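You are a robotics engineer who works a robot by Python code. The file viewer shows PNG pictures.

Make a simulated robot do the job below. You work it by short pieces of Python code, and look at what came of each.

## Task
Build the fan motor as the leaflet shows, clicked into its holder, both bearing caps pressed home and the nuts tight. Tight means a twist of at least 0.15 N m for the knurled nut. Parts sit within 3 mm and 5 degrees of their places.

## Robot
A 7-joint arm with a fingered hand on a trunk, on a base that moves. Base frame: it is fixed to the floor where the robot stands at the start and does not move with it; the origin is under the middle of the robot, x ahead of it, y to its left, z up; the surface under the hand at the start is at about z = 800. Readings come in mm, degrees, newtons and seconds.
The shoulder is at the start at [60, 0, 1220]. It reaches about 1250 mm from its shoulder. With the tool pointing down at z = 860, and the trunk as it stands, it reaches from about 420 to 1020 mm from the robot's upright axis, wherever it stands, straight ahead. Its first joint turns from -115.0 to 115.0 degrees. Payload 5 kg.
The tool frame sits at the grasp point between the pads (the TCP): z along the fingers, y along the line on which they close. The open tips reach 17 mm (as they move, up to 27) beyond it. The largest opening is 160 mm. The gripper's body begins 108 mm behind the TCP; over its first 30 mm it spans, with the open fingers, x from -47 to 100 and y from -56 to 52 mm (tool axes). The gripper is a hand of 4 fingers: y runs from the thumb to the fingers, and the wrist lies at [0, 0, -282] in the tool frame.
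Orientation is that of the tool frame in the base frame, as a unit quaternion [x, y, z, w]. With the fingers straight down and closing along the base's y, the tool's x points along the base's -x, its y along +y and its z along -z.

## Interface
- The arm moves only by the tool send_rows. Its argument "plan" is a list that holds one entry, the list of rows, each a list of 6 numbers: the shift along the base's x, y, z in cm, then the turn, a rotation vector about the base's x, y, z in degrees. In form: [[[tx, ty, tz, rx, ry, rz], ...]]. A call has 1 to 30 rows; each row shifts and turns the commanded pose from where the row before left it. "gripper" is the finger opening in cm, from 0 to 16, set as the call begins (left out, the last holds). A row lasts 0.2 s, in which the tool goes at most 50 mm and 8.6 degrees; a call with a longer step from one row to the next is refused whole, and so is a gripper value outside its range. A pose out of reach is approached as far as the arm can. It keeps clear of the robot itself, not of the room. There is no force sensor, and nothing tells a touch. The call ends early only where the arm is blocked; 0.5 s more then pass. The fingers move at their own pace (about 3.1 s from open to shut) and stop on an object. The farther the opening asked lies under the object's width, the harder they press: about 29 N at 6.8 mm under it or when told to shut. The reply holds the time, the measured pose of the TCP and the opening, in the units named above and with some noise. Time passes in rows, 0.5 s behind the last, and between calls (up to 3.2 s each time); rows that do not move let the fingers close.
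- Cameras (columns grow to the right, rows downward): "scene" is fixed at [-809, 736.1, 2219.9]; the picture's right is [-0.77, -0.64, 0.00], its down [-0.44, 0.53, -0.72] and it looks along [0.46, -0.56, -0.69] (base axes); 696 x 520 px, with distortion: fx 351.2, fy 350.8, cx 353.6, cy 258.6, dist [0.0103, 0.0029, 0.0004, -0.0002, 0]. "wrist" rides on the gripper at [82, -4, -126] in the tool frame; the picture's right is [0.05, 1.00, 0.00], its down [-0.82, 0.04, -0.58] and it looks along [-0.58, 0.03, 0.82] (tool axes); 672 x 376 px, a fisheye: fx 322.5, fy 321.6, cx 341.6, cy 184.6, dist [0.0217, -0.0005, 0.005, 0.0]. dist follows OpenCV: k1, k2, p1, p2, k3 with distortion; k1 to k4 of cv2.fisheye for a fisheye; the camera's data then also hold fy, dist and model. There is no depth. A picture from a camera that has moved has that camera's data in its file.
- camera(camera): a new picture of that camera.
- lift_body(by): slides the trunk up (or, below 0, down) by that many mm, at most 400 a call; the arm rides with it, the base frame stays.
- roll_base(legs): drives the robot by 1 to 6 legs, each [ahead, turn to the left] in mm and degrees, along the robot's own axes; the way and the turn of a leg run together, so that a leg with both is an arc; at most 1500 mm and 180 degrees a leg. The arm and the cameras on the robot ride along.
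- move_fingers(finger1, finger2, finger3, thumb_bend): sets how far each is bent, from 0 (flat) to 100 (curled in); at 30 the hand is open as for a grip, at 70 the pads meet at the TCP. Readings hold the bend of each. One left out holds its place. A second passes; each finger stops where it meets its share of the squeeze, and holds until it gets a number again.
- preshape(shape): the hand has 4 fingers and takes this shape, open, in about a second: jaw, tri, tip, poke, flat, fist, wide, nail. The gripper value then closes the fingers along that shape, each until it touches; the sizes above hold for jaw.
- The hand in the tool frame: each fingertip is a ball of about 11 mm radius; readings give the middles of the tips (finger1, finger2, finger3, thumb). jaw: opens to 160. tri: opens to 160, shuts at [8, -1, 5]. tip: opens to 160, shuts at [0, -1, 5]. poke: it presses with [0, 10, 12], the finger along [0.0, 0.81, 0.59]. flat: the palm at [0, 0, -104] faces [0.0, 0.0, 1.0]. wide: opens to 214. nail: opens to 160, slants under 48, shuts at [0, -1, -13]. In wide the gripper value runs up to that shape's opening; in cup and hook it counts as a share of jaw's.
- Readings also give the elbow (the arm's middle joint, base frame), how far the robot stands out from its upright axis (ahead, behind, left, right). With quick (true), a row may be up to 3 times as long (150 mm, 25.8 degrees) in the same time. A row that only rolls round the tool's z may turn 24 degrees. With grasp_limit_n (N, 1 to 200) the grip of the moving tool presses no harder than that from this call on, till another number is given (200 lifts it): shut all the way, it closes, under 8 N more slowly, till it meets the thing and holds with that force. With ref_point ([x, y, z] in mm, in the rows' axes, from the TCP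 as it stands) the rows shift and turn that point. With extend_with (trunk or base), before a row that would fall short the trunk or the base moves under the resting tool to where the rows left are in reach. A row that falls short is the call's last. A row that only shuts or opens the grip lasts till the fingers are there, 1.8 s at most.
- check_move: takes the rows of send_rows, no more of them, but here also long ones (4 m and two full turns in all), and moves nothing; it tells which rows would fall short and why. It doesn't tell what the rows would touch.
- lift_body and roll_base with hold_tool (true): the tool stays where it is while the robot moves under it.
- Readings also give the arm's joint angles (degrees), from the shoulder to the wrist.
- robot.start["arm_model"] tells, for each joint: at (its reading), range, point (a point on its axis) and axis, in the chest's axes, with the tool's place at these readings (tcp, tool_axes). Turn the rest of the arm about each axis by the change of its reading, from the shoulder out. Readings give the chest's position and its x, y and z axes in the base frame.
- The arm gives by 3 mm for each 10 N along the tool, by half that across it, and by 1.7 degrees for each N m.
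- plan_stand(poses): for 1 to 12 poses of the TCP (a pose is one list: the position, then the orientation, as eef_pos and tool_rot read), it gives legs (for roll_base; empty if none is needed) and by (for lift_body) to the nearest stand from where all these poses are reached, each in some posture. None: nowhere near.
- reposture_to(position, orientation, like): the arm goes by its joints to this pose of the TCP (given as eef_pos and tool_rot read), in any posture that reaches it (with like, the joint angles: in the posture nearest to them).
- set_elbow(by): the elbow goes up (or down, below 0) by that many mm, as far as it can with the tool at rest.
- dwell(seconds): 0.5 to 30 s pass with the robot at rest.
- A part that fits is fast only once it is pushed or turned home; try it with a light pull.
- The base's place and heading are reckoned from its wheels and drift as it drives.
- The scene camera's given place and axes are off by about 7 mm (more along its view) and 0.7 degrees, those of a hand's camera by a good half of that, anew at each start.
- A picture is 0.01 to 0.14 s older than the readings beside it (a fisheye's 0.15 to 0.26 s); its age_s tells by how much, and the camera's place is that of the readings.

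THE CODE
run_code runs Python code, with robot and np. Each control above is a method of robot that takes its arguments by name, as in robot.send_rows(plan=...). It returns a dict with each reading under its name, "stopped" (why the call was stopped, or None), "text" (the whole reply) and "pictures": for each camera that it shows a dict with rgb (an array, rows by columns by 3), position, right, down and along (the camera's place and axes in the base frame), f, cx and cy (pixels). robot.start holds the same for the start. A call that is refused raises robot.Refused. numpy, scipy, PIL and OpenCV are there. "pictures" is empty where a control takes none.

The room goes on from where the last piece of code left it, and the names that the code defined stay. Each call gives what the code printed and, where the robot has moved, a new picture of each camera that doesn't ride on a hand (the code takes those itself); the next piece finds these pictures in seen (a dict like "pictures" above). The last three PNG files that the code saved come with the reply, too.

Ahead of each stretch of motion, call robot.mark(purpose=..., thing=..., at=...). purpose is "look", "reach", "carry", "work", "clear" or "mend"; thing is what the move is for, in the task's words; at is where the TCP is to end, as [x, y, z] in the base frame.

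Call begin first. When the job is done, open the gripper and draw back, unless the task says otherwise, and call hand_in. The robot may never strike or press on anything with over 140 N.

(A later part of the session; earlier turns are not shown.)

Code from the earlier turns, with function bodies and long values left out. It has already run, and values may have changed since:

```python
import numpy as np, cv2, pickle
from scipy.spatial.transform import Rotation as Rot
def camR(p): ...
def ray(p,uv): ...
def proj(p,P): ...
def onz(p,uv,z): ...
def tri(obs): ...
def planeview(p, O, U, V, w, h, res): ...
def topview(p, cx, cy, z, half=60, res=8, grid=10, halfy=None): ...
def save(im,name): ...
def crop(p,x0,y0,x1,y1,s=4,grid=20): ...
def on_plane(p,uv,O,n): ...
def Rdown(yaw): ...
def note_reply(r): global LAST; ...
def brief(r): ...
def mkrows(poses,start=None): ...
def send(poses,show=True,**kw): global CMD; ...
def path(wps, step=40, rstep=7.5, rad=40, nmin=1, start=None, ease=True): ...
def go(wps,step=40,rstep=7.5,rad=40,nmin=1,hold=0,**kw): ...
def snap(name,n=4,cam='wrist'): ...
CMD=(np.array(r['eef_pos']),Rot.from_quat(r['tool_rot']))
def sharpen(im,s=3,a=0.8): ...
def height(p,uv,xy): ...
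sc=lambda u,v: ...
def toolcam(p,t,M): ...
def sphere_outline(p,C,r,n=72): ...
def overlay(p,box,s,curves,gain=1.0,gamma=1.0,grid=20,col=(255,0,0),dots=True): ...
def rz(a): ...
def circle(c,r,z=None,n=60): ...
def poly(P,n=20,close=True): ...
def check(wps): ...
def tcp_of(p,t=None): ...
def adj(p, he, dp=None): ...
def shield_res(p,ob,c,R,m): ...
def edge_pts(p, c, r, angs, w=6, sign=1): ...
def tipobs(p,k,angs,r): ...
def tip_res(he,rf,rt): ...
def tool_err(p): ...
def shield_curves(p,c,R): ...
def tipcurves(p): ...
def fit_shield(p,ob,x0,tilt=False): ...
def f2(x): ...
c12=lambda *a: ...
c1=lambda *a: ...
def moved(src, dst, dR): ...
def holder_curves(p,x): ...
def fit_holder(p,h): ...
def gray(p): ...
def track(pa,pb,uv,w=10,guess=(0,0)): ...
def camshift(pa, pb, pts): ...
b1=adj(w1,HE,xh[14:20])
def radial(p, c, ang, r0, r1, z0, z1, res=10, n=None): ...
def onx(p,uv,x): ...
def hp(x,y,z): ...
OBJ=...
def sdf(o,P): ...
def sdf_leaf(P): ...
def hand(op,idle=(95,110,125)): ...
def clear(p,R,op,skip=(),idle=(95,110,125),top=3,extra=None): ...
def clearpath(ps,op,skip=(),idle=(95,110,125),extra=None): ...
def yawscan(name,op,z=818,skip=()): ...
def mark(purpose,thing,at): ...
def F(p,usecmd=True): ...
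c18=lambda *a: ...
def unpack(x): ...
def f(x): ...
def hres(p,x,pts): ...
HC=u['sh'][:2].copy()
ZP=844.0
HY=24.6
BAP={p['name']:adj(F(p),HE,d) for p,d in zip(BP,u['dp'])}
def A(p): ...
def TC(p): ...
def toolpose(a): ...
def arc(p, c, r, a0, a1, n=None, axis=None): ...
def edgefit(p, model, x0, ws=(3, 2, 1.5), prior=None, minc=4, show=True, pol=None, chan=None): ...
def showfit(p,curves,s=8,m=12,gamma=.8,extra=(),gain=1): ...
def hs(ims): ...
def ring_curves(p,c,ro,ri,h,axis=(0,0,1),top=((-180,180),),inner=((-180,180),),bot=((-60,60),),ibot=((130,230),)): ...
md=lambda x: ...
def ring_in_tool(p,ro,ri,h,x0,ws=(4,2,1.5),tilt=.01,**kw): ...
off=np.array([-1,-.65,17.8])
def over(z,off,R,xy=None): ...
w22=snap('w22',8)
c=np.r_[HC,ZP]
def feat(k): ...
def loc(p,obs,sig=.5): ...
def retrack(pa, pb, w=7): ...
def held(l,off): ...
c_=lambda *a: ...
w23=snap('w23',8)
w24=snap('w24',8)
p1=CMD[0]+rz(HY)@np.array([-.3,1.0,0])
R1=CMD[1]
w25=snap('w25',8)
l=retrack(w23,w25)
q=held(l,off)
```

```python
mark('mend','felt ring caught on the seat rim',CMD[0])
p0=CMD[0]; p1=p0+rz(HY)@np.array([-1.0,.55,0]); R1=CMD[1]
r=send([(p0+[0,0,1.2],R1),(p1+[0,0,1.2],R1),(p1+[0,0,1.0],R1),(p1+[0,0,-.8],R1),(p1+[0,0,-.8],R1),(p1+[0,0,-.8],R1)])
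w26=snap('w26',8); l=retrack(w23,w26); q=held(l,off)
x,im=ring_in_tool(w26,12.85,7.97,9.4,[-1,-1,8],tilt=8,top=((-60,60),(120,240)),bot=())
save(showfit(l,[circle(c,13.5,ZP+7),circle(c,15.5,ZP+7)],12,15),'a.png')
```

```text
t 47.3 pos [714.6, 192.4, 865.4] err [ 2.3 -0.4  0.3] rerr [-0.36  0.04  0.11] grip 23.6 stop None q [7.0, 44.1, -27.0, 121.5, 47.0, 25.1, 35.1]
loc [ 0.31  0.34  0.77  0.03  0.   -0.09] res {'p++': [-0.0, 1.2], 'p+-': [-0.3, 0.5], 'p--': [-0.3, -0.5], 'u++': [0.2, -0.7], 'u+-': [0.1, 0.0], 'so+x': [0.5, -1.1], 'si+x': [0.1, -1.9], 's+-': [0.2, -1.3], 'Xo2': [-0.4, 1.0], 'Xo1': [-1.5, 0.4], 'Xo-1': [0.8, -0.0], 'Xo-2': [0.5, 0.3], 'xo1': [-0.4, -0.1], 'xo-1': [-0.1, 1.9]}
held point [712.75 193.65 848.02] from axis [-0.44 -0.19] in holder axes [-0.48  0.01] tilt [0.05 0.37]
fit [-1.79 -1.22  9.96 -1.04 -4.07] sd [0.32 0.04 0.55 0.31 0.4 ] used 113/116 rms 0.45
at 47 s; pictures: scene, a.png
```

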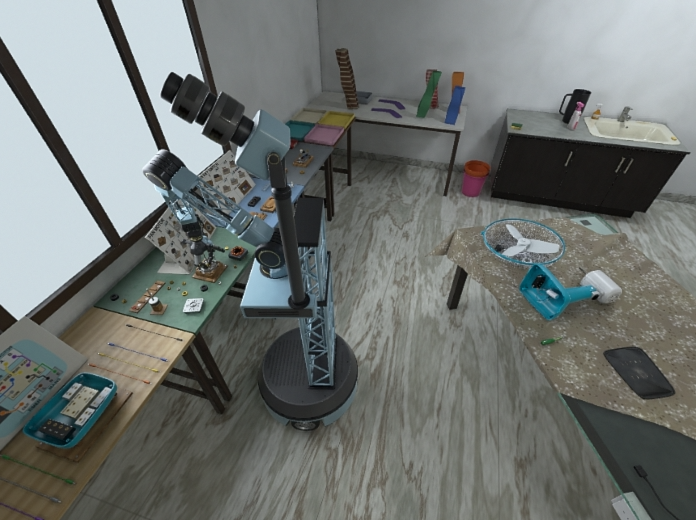

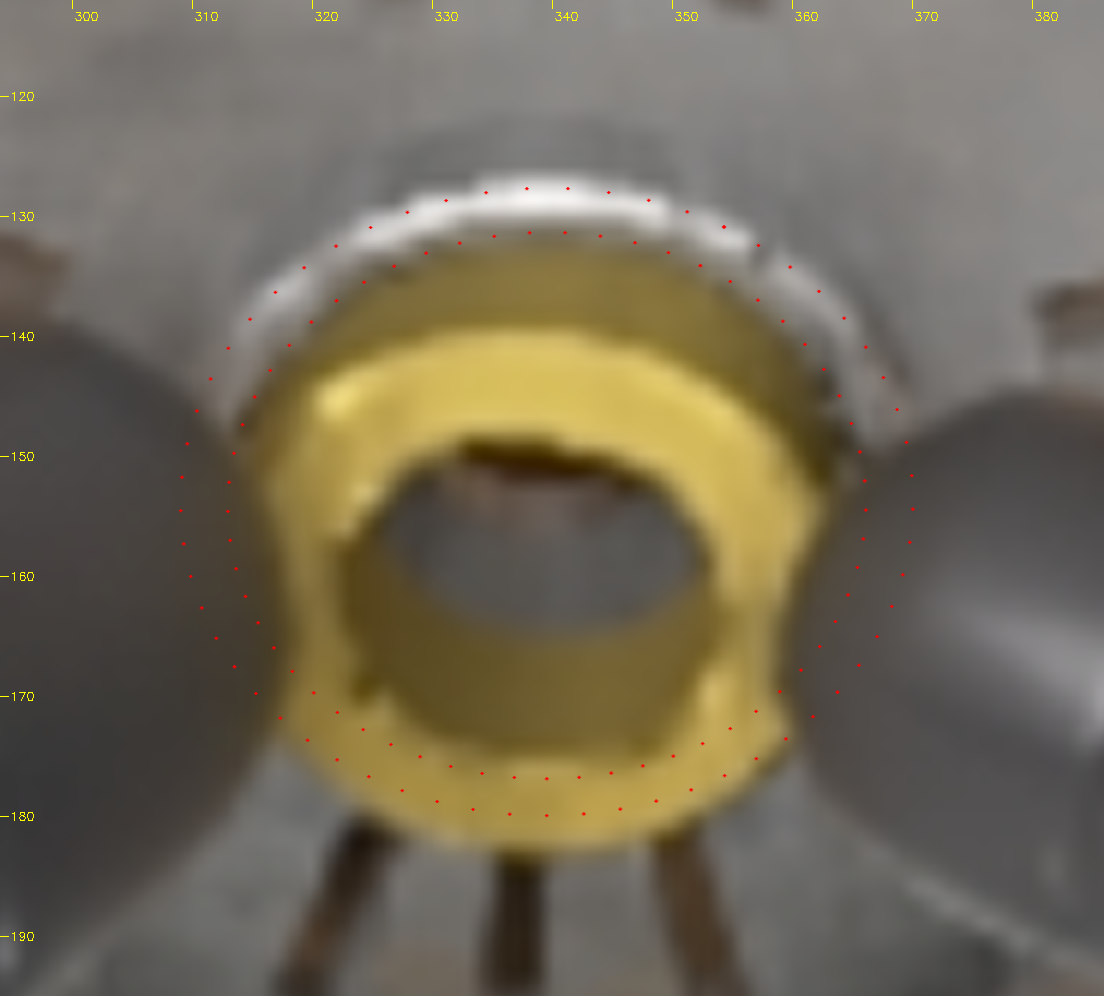

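```python
mark('clear','felt ring',CMD[0]+[0,0,10])
p0,R1=CMD
r=send([(p0+[0,0,d],R1) for d in (0,0,.5,1.5,3,3)],gripper=3.1); print(r['fingertips'])
w27=snap('w27',8); l=retrack(w23,w27)
md=lambda x:ring_curves(l,x[:3],12.85,7.97,9.4,axis=(np.radians(x[3]),np.radians(x[4]),1),top=((-60,60),(120,240)),bot=(),ibot=())
x=edgefit(l,md,[*HC,ZP+9.6,0,0],prior=lambda y:np.r_[y[3:]/5,(y[:2]-HC)/.3])
save(showfit(l,md(x),12,15),'a.png')
```

```text
t 49.4 pos [713.5, 194.9, 868.1] err [1.2 2.1 0. ] rerr [-0.25  0.06  0.11] grip 30.1 stop None q [6.9, 43.9, -27.0, 121.6, 46.9, 25.3, 35.2]
[[30.3, 124.2, -14.5], [0.3, 25.4, 5.8], [-30.0, 121.1, -10.9], [0.5, -28.3, 5.4]]
loc [-0.07  0.45 -0.24 -0.03  0.01  0.05] res {'p++': [-0.2, 0.9], 'p+-': [-0.6, 0.4], 'p--': [-0.4, -0.1], 'u++': [0.3, -0.6], 'u+-': [-0.0, -0.0], 'so+x': [0.4, -0.6], 'si+x': [0.2, -1.6], 's+-': [0.2, -1.2], 'Xo2': [-0.6, 0.5], 'Xo1': [-1.3, 0.3], 'Xo-1': [0.9, 0.0], 'Xo-2': [0.3, 0.2], 'xo1': [-0.6, -0.2], 'xo-1': [2.0, 1.1]}
fit [713.17 194.02 854.34  -0.57  -0.9 ] sd [0.23 0.13 0.43 0.54 0.6 ] used 99/100 rms 0.43
at 49 s; pictures: scene, a.png
```

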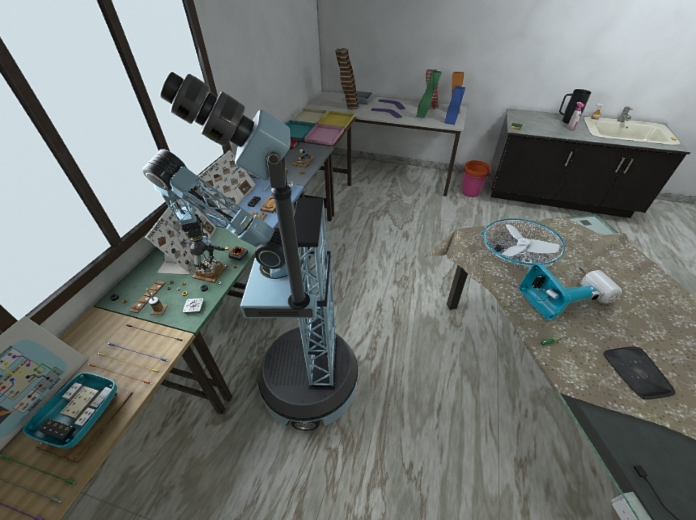

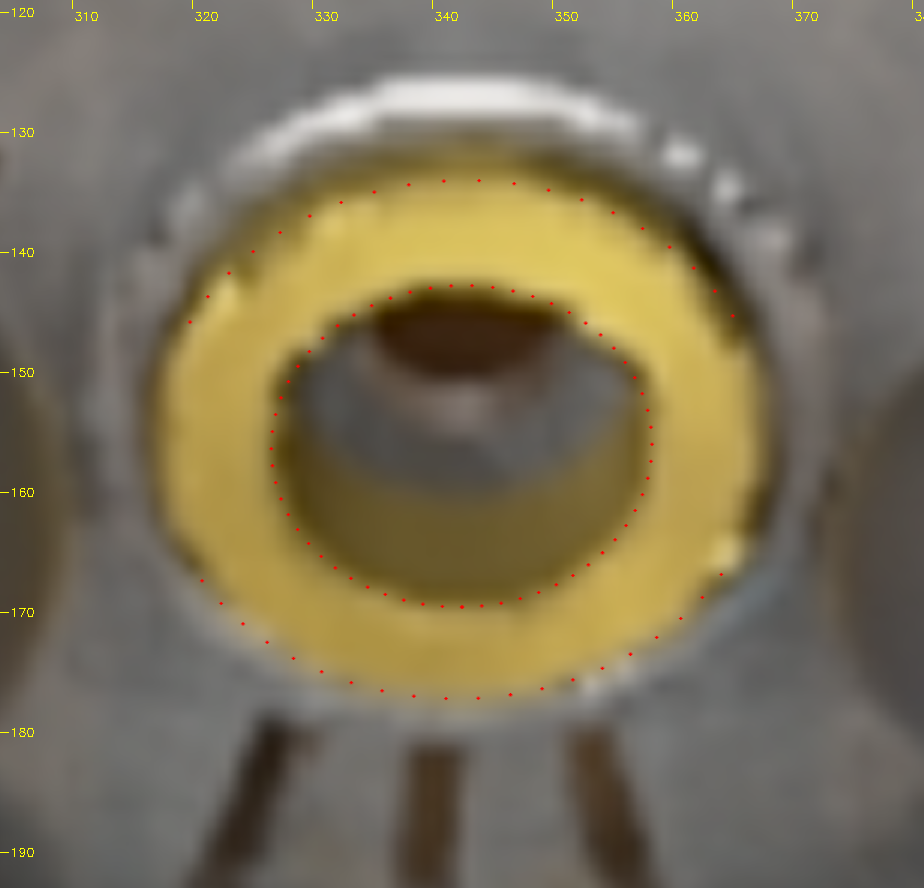

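```python
del OBJ['feltA']
X,res=tri([(w22['loc'],[413.5,246.4]),(BAP['w1'],proj(b1,[635.3,79.3,810])[0])]); print(X,res)
OBJ['bushA']=(X[0],X[1],7.5,800,X[2])
Rg=Rdown(-203); G=np.array([X[0],X[1],820.5])
p0,R1=CMD
wps=[(np.r_[p0[:2],955],None),([650,100,950],Rdown(-190)),(G+[0,0,50],Rg),(G,None)]
ps=path(wps,rad=35,step=30); print(len(ps),clearpath(ps,31,skip=('bushA',),idle=(122,)),clear(G,Rg,20,('bushA',)))
t=check(wps); assert 'every row is in reach' in t
mark('reach','bronze bush',G)
r=send(ps+[ps[-1]]*2)
w28=snap('w28',8); print(tool_err(w28))
save(overlay(A(w28),(0,0,672,376),2,tipcurves(w28)+[proj(A(w28),circle(X,7.5))],gamma=.8,grid=40),'a.png')
save(overlay(A(w28),(300,130,380,200),10,[],gamma=.8,grid=10),'b.png')
```

```text
[636.05402662  80.6702333  811.54148216] [array([-0.,  0.]), array([-0.,  0.])]
13 [(10.7, 'stud0'), (13.3, 'stud1'), (13.8, 'post1'), (14.8, 'hbase'), (15.6, 'stud3')] [(18.0, 'stator'), (18.7, 'hbase'), (21.4, 'hblock')]
every row is in reach
fingertips at the last pose, as now bent (base frame): [[616.0, -44.0, 833.0], [627.0, 58.0, 814.0], [562.0, -18.0, 830.0], [648.0, 108.0, 815.0]]
t 52.6 pos [637.1, 80.4, 819.3] err [ 1.  -0.3 -1.2] rerr [ 0.11 -0.02  0.04] grip 30.1 stop None q [19.7, 46.2, -24.6, 132.4, 77.2, 18.0, 39.9]
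(array([ 1.2288007 ,  1.00094817, -0.54347601]), array([-0.0466577 ,  0.0596388 ,  0.11755683]))
at 53 s; pictures: scene, a.png, b.png
```

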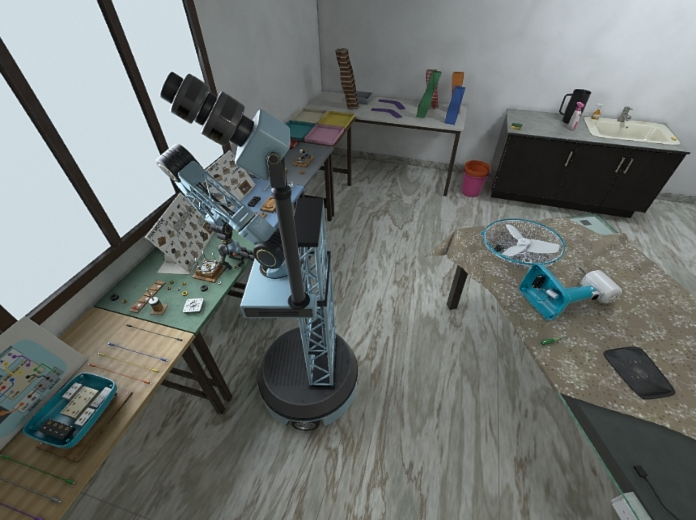

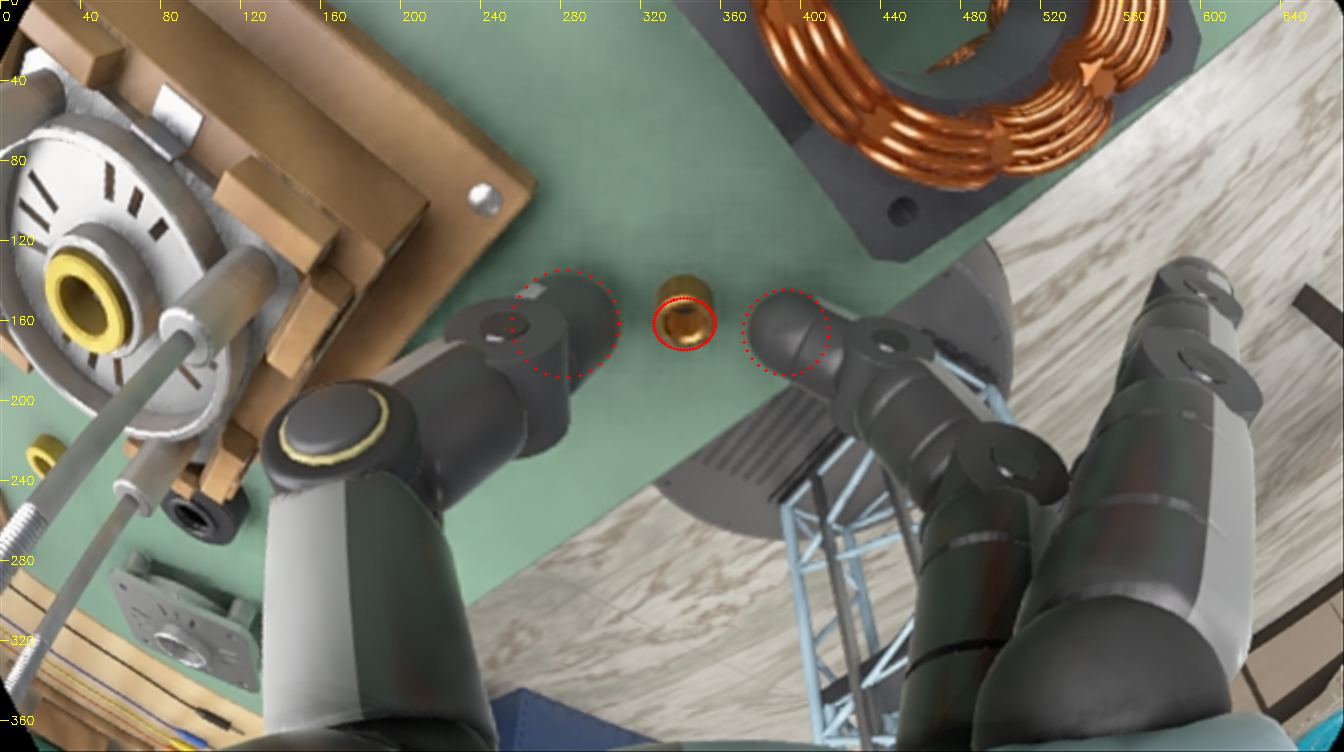

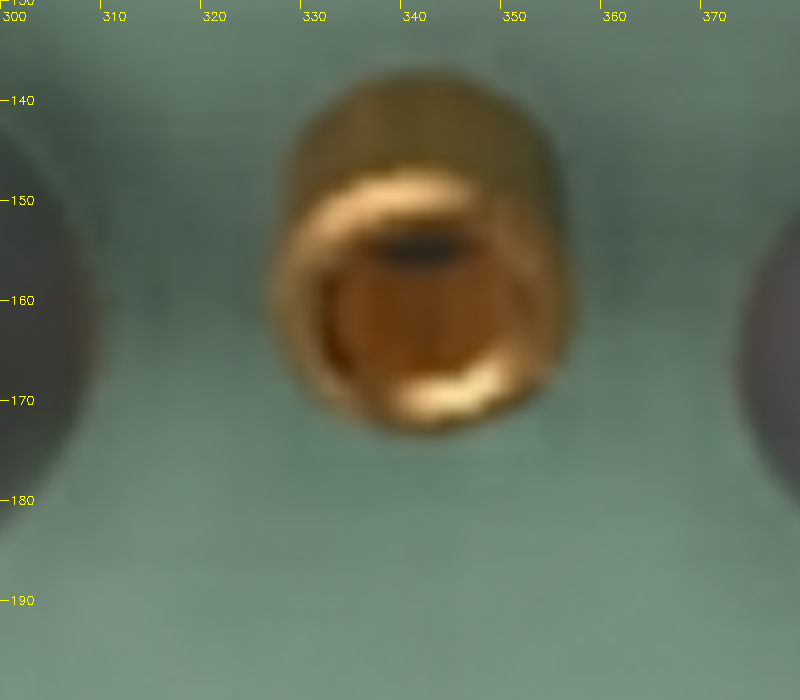

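```python
l=loc(w28,{'s--':[242.7,99.8],'b--':[266,91.5],'p--':[92.5,165.5],'p-+':[67,248],'Yo-2':[162.5,122.3],'Yo-1':[116.3,86.3]})
md=lambda x:ring_curves(l,[x[0],x[1],800+x[4]],x[2],x[3],x[4],top=((-180,180),),inner=(),ibot=((150,210),),bot=((-70,70),))
x=edgefit(l,md,[X[0],X[1],7.5,4.3,12]); save(showfit(l,md(x),12),'a.png')
e,Rt=toolpose(l); print(e,Rt.inv().apply([x[0],x[1],800]-e))
```

```text
loc [-0.94  1.3   0.23 -0.19 -0.17  0.05] res {'s--': [1.1, -1.2], 'b--': [-0.4, 5.5], 'p--': [2.1, 1.3], 'p-+': [0.2, -0.4], 'Yo-2': [-0.4, 0.1], 'Yo-1': [-1.9, -2.6]}
fit [635.15  81.78   7.57   4.01  10.6 ] sd [0.08 0.05 0.04 0.11 0.15] used 83/93 rms 0.32
[635.96374882  82.24217885 820.07564429] [-0.63724326  0.71218433 20.0745935 ]
at 53 s; pictures: a.png
```

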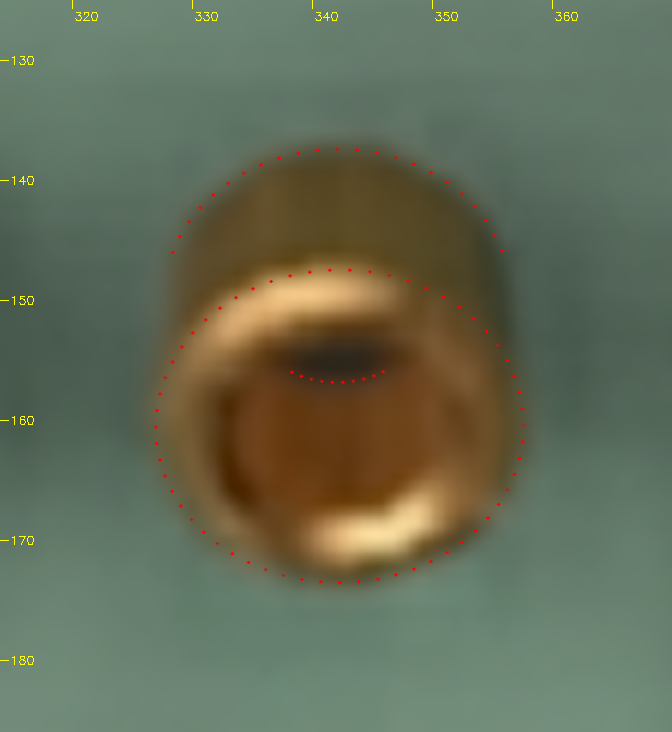

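```python
p1=CMD[0]+CMD[1].apply([-.5,.6,1.3]); R1=CMD[1]
r=send([(p1,R1)]*7,gripper=0,grasp_limit_n=7); print(r['fingertips'],r['bend'])
w29=snap('w29',6)
BUSH=dict(top=((-55,55),(125,235)),inner=(),ibot=((150,210),),bot=((-60,60),))
x,im=ring_in_tool(w29,7.57,4.0,10.6,[0,0,8.2],tilt=3,**BUSH); save(im,'a.png')
```

```text
t 54.5 pos [636.3, 80.2, 820.1] err [ 0.9 -0.1  0.9] rerr [ 0.22 -0.05  0.04] grip 10.9 stop None q [20.0, 46.3, -24.3, 132.4, 77.7, 17.8, 39.3]
[[30.3, 109.2, -2.2], [-0.4, 15.6, 6.2], [-29.8, 109.0, -3.8], [-0.4, -16.6, 4.2]] [14.0, 67.0, 16.0, 68.0]
fit [-5.31  1.48 17.48 -0.96 -5.1 ] sd [0.4  0.1  0.7  0.49 0.79] used 60/66 rms 0.63
at 54 s; pictures: scene, a.png
```

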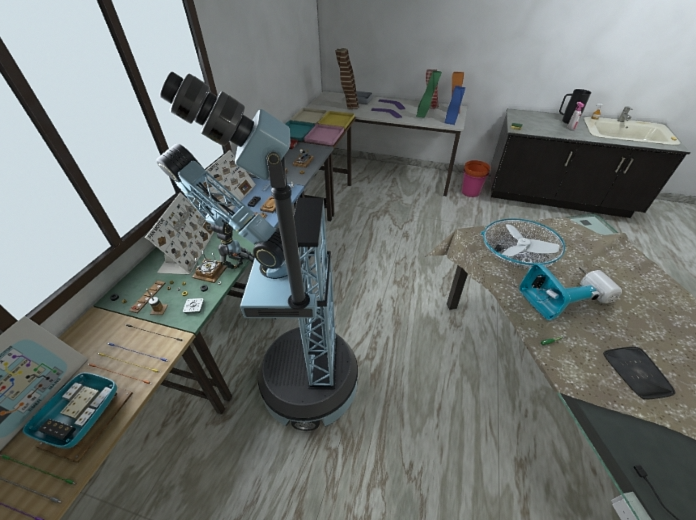

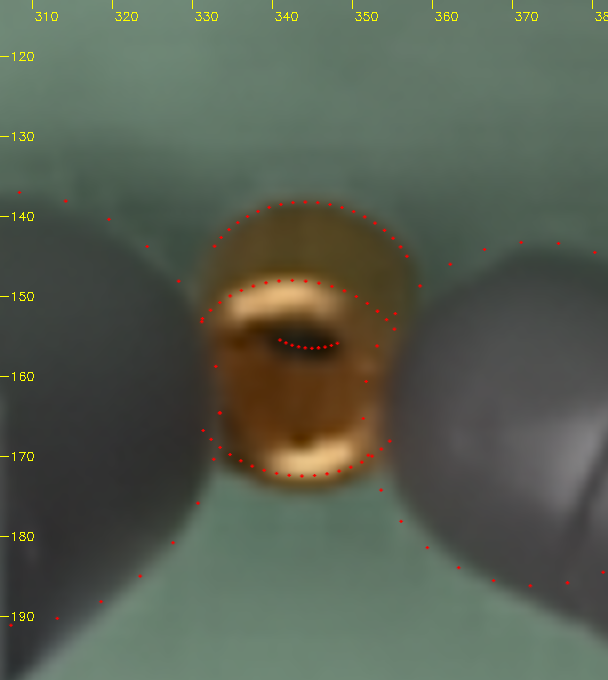

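```python
def ring_in_tool(p,ro,ri,h,x0,ws=(4,2,1.5),tilt=.01,sz=.15,t0=(0,0),**kw):
    t=TC(p); md=lambda x:ring_curves(t,x[:3],ro,ri,h,axis=(np.radians(x[3]),np.radians(x[4]),-1),**kw)
    x=edgefit(t,md,list(x0)+list(t0),ws,prior=lambda y:np.r_[y[3:]/tilt,(y[2]-x0[2])/sz])
    ax=np.array([np.radians(x[3]),np.radians(x[4]),-1]); b=x[:3]-ax/np.linalg.norm(ax)*h; print('bottom in tool',b.round(2))
    return x,b,showfit(t,md(x),8,25,extra=tipcurves(p))
mark('carry','bronze bush',[*HC,870])
p1,R1=CMD
r=send([(p1+[0,0,d],R1) for d in (5,13,22,30,30,30)]); print(r['fingertips'],r['bend'])
w30=snap('w30',6)
x,off,im=ring_in_tool(w30,7.57,4.0,10.6,[0,0,9],tilt=8,**BUSH); save(im,'a.png')
```

```text
t 56.2 pos [636.7, 80.9, 848.6] err [ 1.3  0.6 -0.6] rerr [ 0.09 -0.14  0.27] grip 5.5 stop None q [16.3, 43.4, -28.8, 133.4, 71.1, 20.5, 45.8]
[[30.1, 97.1, 4.2], [0.1, 8.9, 4.2], [-30.3, 96.2, 3.8], [0.0, -11.8, 2.4]] [25.0, 71.0, 26.0, 69.0]
fit [  1.57   0.04   9.    12.44 -28.4 ] sd [0.16 0.11 0.15 2.22 4.23] used 13/66 rms 0.72
bottom in tool [-0.45  4.66 18.32]
at 56 s; pictures: scene, a.png
```

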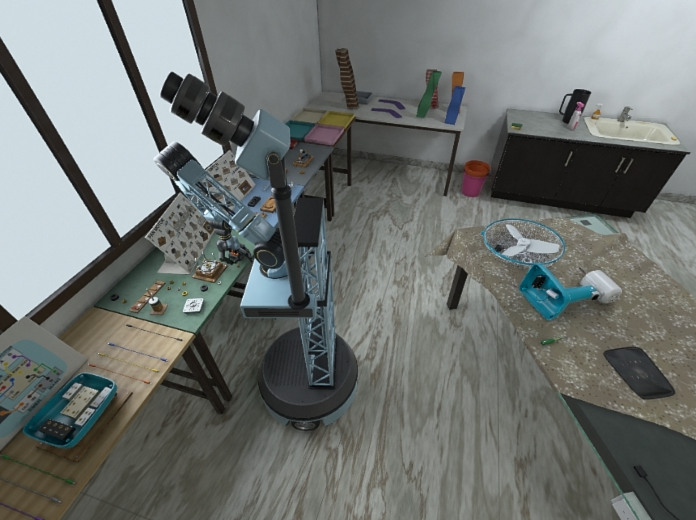

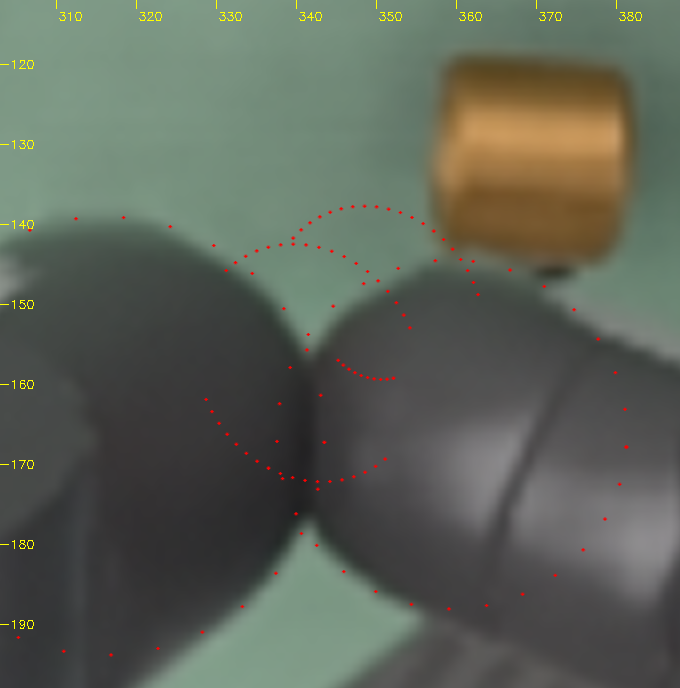

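```python
w31=snap('w31',6)
save(overlay(A(w31),(0,0,672,376),2,[],gamma=.8,grid=40),'a.png')
save(overlay(A(w31),(335,100,405,165),10,[],gamma=.8,grid=10),'b.png')
print(onz(A(w31),[369.5,132],807.5))
```

```text
[[629.71682164  65.17222096 807.5       ]]
at 56 s; pictures: a.png, b.png
```

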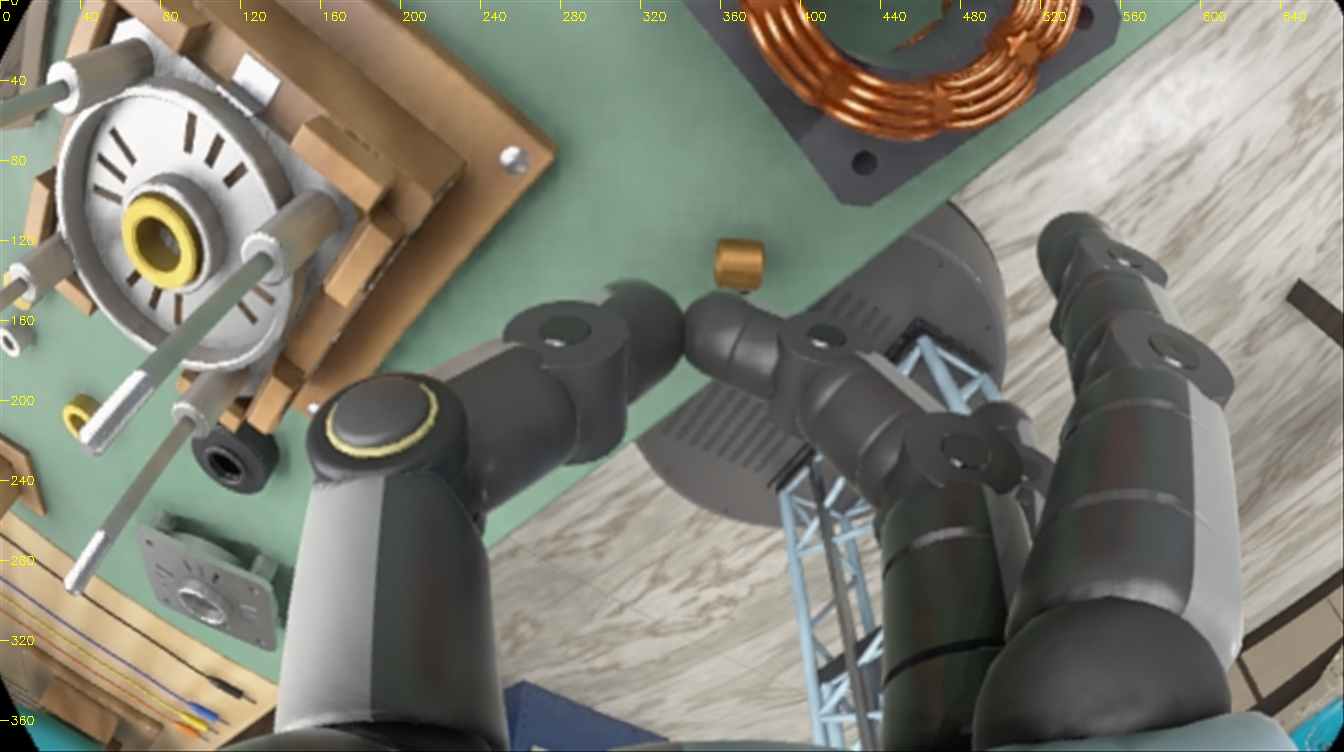

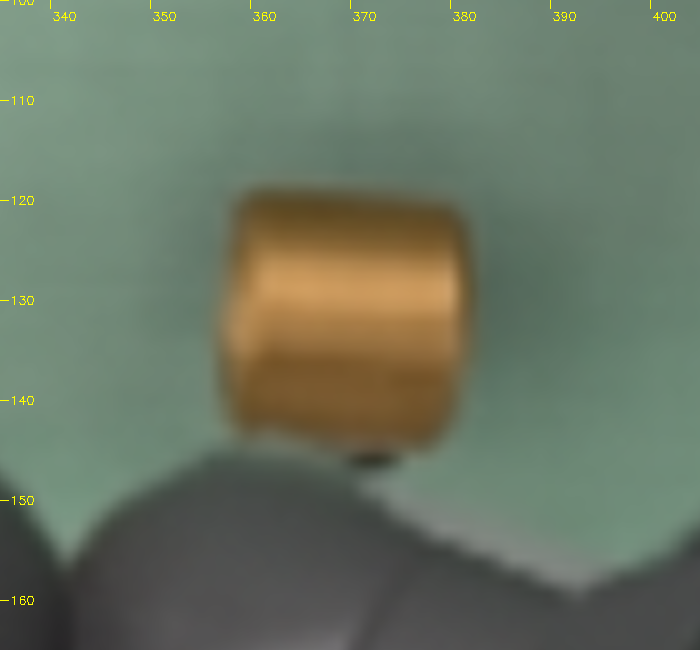

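```python
B=onz(A(w31),[369.5,132],807.5)[0]
e1_,e2_=onz(A(w31),[[358.5,131.2],[380.5,132.8]],807.5); print(np.degrees(np.arctan2(*(e2_-e1_)[[1,0]])),np.linalg.norm(e2_-e1_))
Rg=Rdown(-293)
wps=[([633,74,875],Rdown(-245)),([B[0],B[1],885],Rg)]
ps=path(wps,rstep=8); print(clearpath(ps,5,skip=('bushA',)),clear(*ps[-1],160,('bushA',)))
t=check(wps); assert 'every row is in reach' in t
mark('mend','bronze bush lying on its side',[B[0],B[1],885])
r=send(ps)
r=robot.preshape(shape='nail'); note_reply(r); print(r['text'])
r=go([([B[0],B[1],872],None)],gripper=2.7,nmin=14); print(r['fingertips'],r['bend'])
w32=snap('w32',6)
save(overlay(A(w32),(0,0,672,376),2,tipcurves(w32),gamma=.7,grid=40),'a.png')
```

```text
-113.83339451579243 12.883577623393775
[(30.2, 'stator'), (33.3, 'stud0'), (37.7, 'coil'), (38.8, 'hblock'), (39.2, 'hbase')] [(22.0, 'coil'), (32.0, 'stator'), (89.4, 'stud0')]
every row is in reach
fingertips at the last pose, as now bent (base frame): [[529.0, 76.0, 880.0], [622.0, 70.0, 880.0], [554.0, 131.0, 880.0], [642.0, 62.0, 882.0]]
t 59.3 pos [629.8, 65.8, 884.8] err [ 0.1  0.6 -0.2] rerr [ 0.22 -0.13 -0.1 ] grip 0.0 stop None q [2.5, 46.3, -47.6, 134.9, 75.2, 33.8, 132.2]
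t: 60.2
eef_pos: [631.4, 66.0, 883.2]
tool_rot: [-0.552, 0.834, 0.002, 0.001]
grip_width: 158.7
shape: nail
bend: [2.0, 33.0, 3.0, 33.0]
fingertips: [[30.1, 124.6, -15.1], [0.3, 85.2, 7.7], [-29.8, 123.3, -13.5], [0.1, -87.1, 5.6]]
joint angles: [2.6, 46.4, -47.6, 134.8, 75.1, 33.8, 132.1]
elbow: [502.7, 302.2, 1542.2]
trunk travel left (down, up): [-575.0, 415.0]
robot x, y, heading: [139.4, 44.9, 40.5]
stands out: [529.0, 310.0, 350.0, 409.0]
chest position: [138.5, 49.1, 1220.9]
chest axes: [[0.7554, 0.6553, -0.0001], [-0.6553, 0.7554, 0.0], [0.0001, 0.0, 1.0]]
t 65.6 pos [631.5, 66.5, 871.6] err [ 1.8  1.3 -0.4] rerr [ 0.25  0.03 -0.  ] grip 28.9 stop None q [3.8, 47.6, -45.9, 134.5, 77.5, 33.1, 130.2]
[[30.2, 125.5, -15.3], [-0.1, 24.0, -12.3], [-30.0, 124.7, -15.6], [0.1, -26.0, -13.8]] [1.0, 68.0, 2.0, 54.0]
at 66 s; pictures: scene, a.png
```

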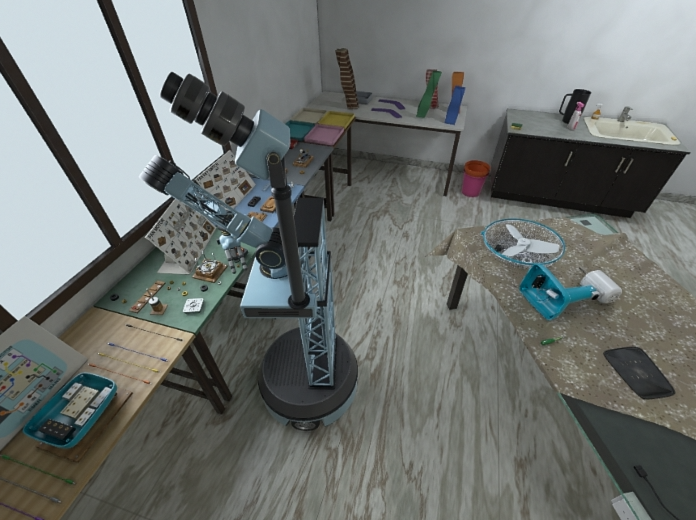

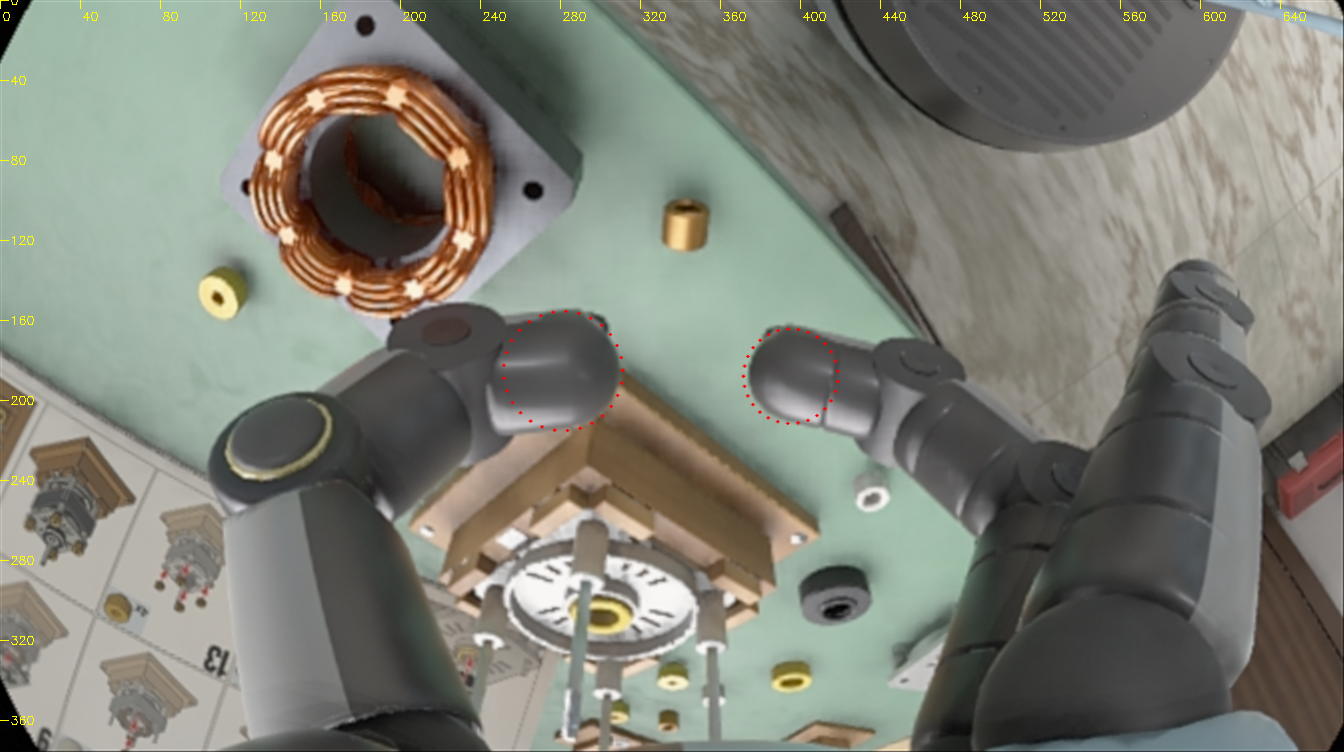

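```python
save(overlay(w32,(190,135,490,245),4.6,[],gamma=.6,grid=10),'a.png')
save(hs([overlay(w32,(270,140,320,190),14,[],gamma=.6,grid=10),overlay(w32,(365,145,415,195),14,[],gamma=.6,grid=10)]),'b.png')
print(onx(w32,[224,166],14),onx(w32,[142,221],17),onx(w32,[458,181],12),onx(w32,[530,235],12))
```

```text
[ 14.  -47.7 -21.4] [ 17.  -65.  -59.5] [ 12.   47.6 -22.2] [ 12.   67.  -54.3]
at 66 s; pictures: a.png, b.png
```

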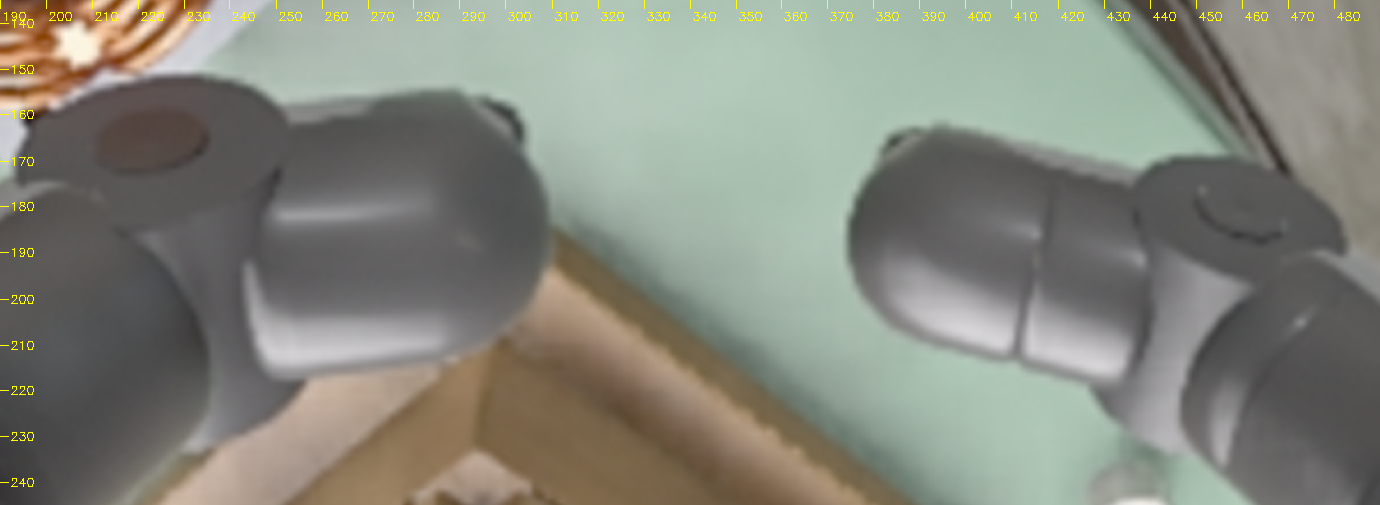

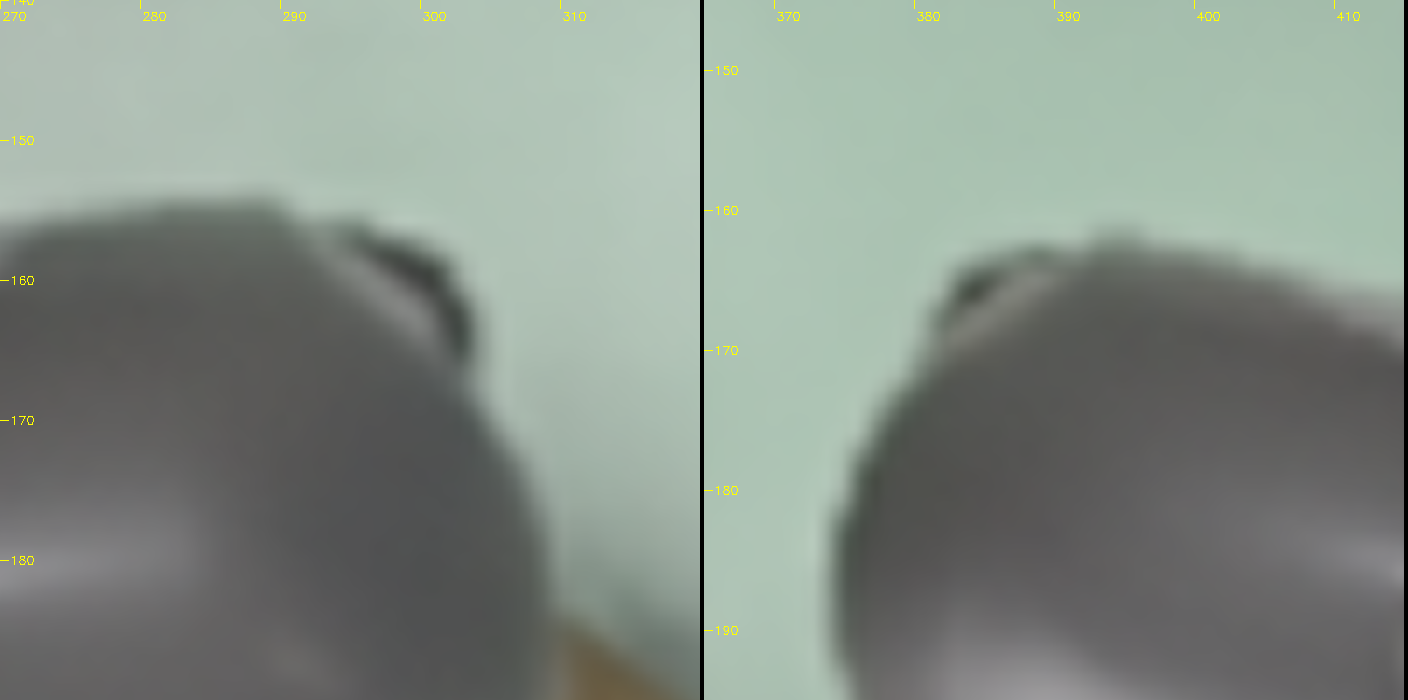

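```python
for uv in ([303.5,166],[300.5,158.5],[381,169],[384,164]): print(uv,onx(w32,uv,0),onx(w32,uv,3),onx(w32,uv,5))
l=loc(w32,{'s--':[295.5,200],'p--':[294,286],'p+-':[244,320],'p-+':[356,324],'s+-':[213.5,265.3],'s-+':[400,269]}) if False else A(w32)
B2=onz(l,[342.8,112],807.5)[0]; print(B,B2, onz(l,[[343.5,102],[342.3,123]],807.5))
def Rtilt(yaw,t): return Rdown(yaw)*Rot.from_euler('y',-t,degrees=True)   # t>0: hand leans to its camera side
print(Rtilt(0,30).apply([0,0,-1]))
PC=np.array([0,-.7,4.0])
Bc=(B+B2)/2; yB=-293.8
ax=Rdown(yB).apply([-1,0,0])
g=Bc+ax*2.5; g[2]=813
Rg=Rtilt(yB,-15); G=g-Rg.apply(PC); print(G,clear(G,Rg,27,('bushA',),idle=(122,)),clear(G,Rg,15,('bushA',)))
Rr=Rtilt(yB,50); Q=np.array([617,131,814])-Rr.apply(PC); print(Q,clear(Q,Rr,27,('bushA',)))
check([(G,Rg),(Q+[0,0,25],Rr),(Q,Rr)])
```

```text
[303.5, 166] [  0.  -17.8   2.3] [  3.  -17.3  -2.3] [  5.  -17.   -5.4]
[300.5, 158.5] [  0.  -19.9   9.1] [  3.  -19.3   4.2] [  5.  -19.    0.9]
[381, 169] [ 0.  19.2  2.6] [ 3.  18.4 -2. ] [ 5.  17.8 -5.1]
[384, 164] [ 0.  21.2  7.3] [ 3.  20.3  2.5] [ 5.  19.7 -0.7]
[629.71682164  65.17222096 807.5       ] [629.25492459  64.58012377 807.5       ] [[626.51635957  58.25621777 807.5       ]
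 [632.19346498  71.79981561 807.5       ]]
[-0.5        0.         0.8660254]
[630.27204542  68.39328919 816.86370331] [(6.5, 'stator'), (9.5, 'coil'), (17.3, 'stud0')] [(9.9, 'stator'), (13.2, 'coil'), (17.3, 'stud0')]
[615.12299371 128.47888263 816.57115044] [(14.7, 'hbase'), (21.6, 'stator'), (30.2, 'coil')]
every row is in reach
fingertips at the last pose, as now bent (base frame): [[489.0, 152.0, 802.0], [590.0, 131.0, 824.0], [505.0, 187.0, 848.0], [636.0, 109.0, 825.0]]
at 66 s; pictures: scene
```

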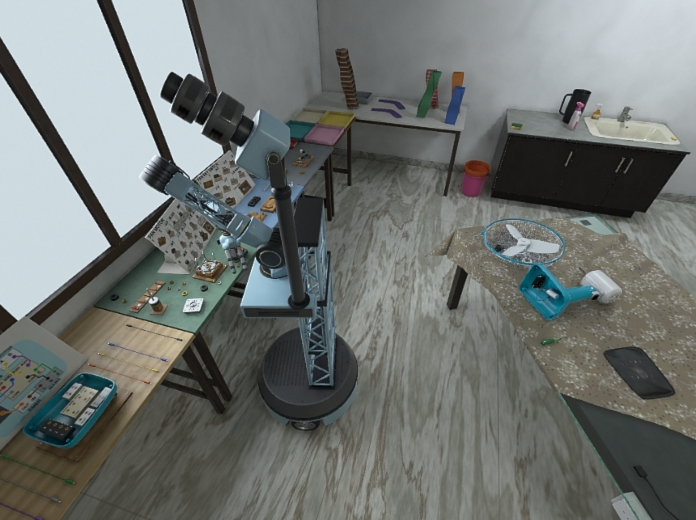

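```python
Rg=Rtilt(yB,-8); G=g-Rg.apply(PC)
r=send([(CMD[0]+[0,1,12],CMD[1])])
r=robot.preshape(shape='tip'); note_reply(r)
ps=path([(G+[0,0,55],Rg)],nmin=9,ease=False); ps+=path([(G+[0,0,3],None)],step=12,start=ps[-1]); ps+=[ps[-1]]*2
r=send(ps,gripper=2.7); print(r['fingertips'])
w33=snap('w33',6)
save(overlay(A(w33),(200,60,480,260),4.5,tipcurves(w33),gamma=.8,grid=10),'a.png')
```

```text
t 66.3 pos [630.3, 67.3, 883.9] err [ 0.6  1.1 -0.1] rerr [ 0.22 -0.13 -0.  ] grip 28.9 stop None q [2.7, 46.3, -47.3, 134.9, 75.3, 33.5, 132.1]
t 71.1 pos [630.4, 70.6, 819.5] err [ 0.3  2.6 -0.5] rerr [-0.21 -0.04  0.33] grip 25.3 stop None q [-0.4, 56.1, -44.3, 131.0, 76.7, 29.6, 138.7]
[[29.5, 120.1, -10.7], [0.8, 23.8, 5.9], [-29.5, 121.6, -12.1], [-0.8, -25.5, 4.1]]
at 71 s; pictures: scene, a.png
```

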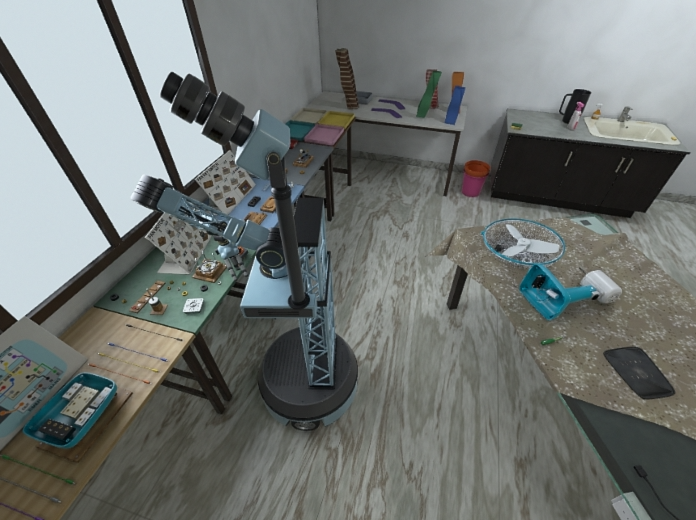

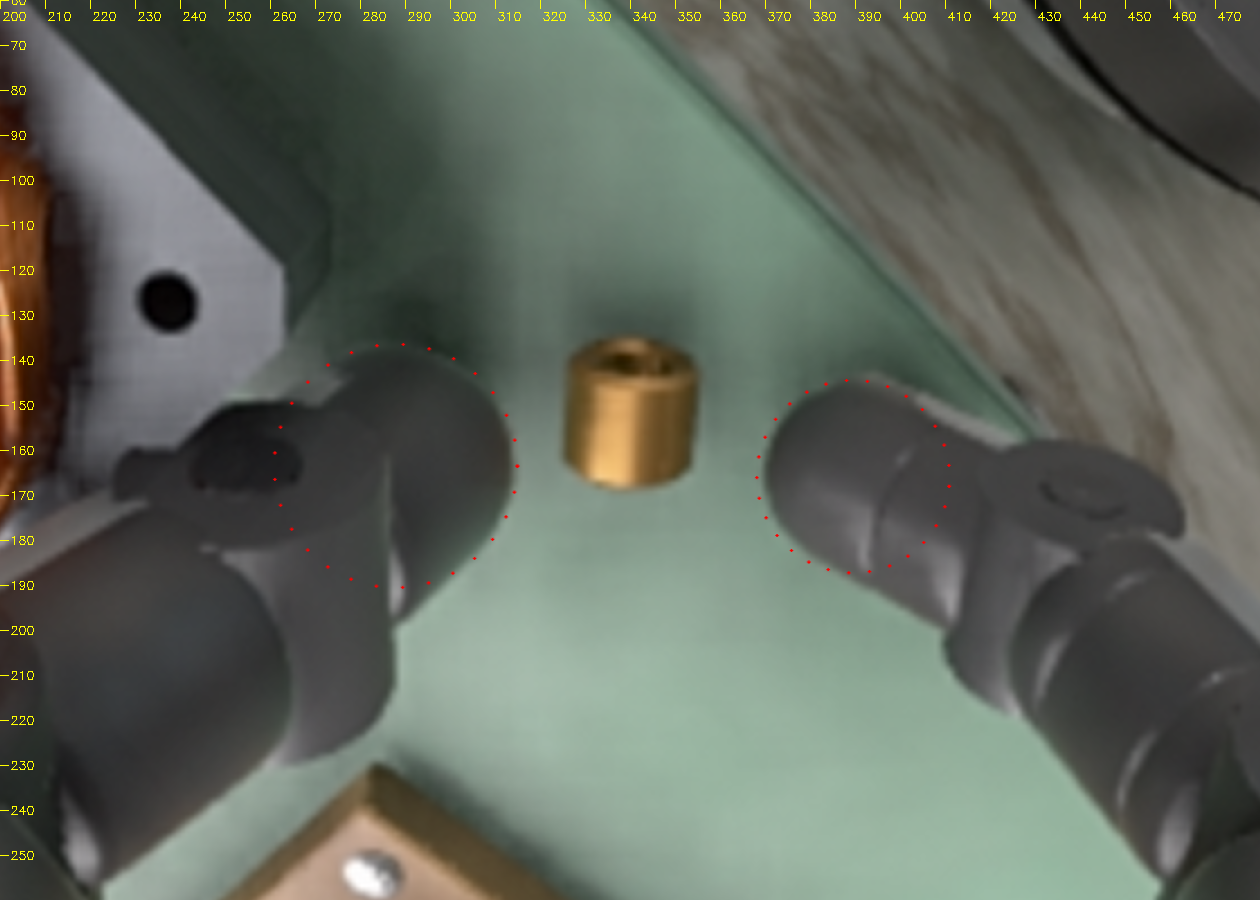

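```python
a=A(w33); e,Rt=toolpose(a); Bm=onz(a,[340.2,151.6],807.5)[0]; pc=e+Rt.apply(PC); ax=Rdown(yB).apply([-1,0,0]); lat=Rdown(yB).apply([0,1,0])
print(e,Bm,pc,'s',(pc-Bm)@ax,'lat',(pc-Bm)@lat,'len',onz(a,[[340.5,141],[339.7,161.5]],807.5)@ax)
g2=Bm+ax*2.3; g2[2]=812.7
p1=CMD[0]+g2-pc; R1=CMD[1]
r=send([(p1,R1)]*2)
r=send([(p1,R1)]*5,gripper=.8,grasp_limit_n=5); print(r['fingertips'],r['bend'])
w34=snap('w34',6)
save(overlay(A(w34),(280,110,400,210),9,tipcurves(w34),gamma=.8,grid=10),'a.png')
```

```text
[630.4776753   69.6035339  819.93860626] [629.17025167  65.37192802 807.5       ] [630.90302131  68.80557602 815.97977512] s 3.8409004668136753 lat -0.1997818405614346 len [308.08359977 319.11202234]
t 71.5 pos [630.6, 70.1, 819.0] err [1.3 3.5 2.3] rerr [-0.21 -0.44  0.61] grip 25.2 stop None q [-0.2, 56.0, -43.9, 131.2, 77.5, 29.0, 137.6]
t 73.0 pos [630.8, 67.2, 818.1] err [1.5 0.6 1.4] rerr [-0.15 -0.55  0.36] grip 12.7 stop None q [0.0, 56.1, -43.9, 131.2, 77.6, 29.0, 137.7]
[[29.5, 111.5, -5.1], [0.8, 11.9, 5.2], [-29.9, 111.9, -4.7], [-0.3, -18.0, 2.9]] [12.0, 70.0, 13.0, 66.0]
at 73 s; pictures: scene, a.png
```

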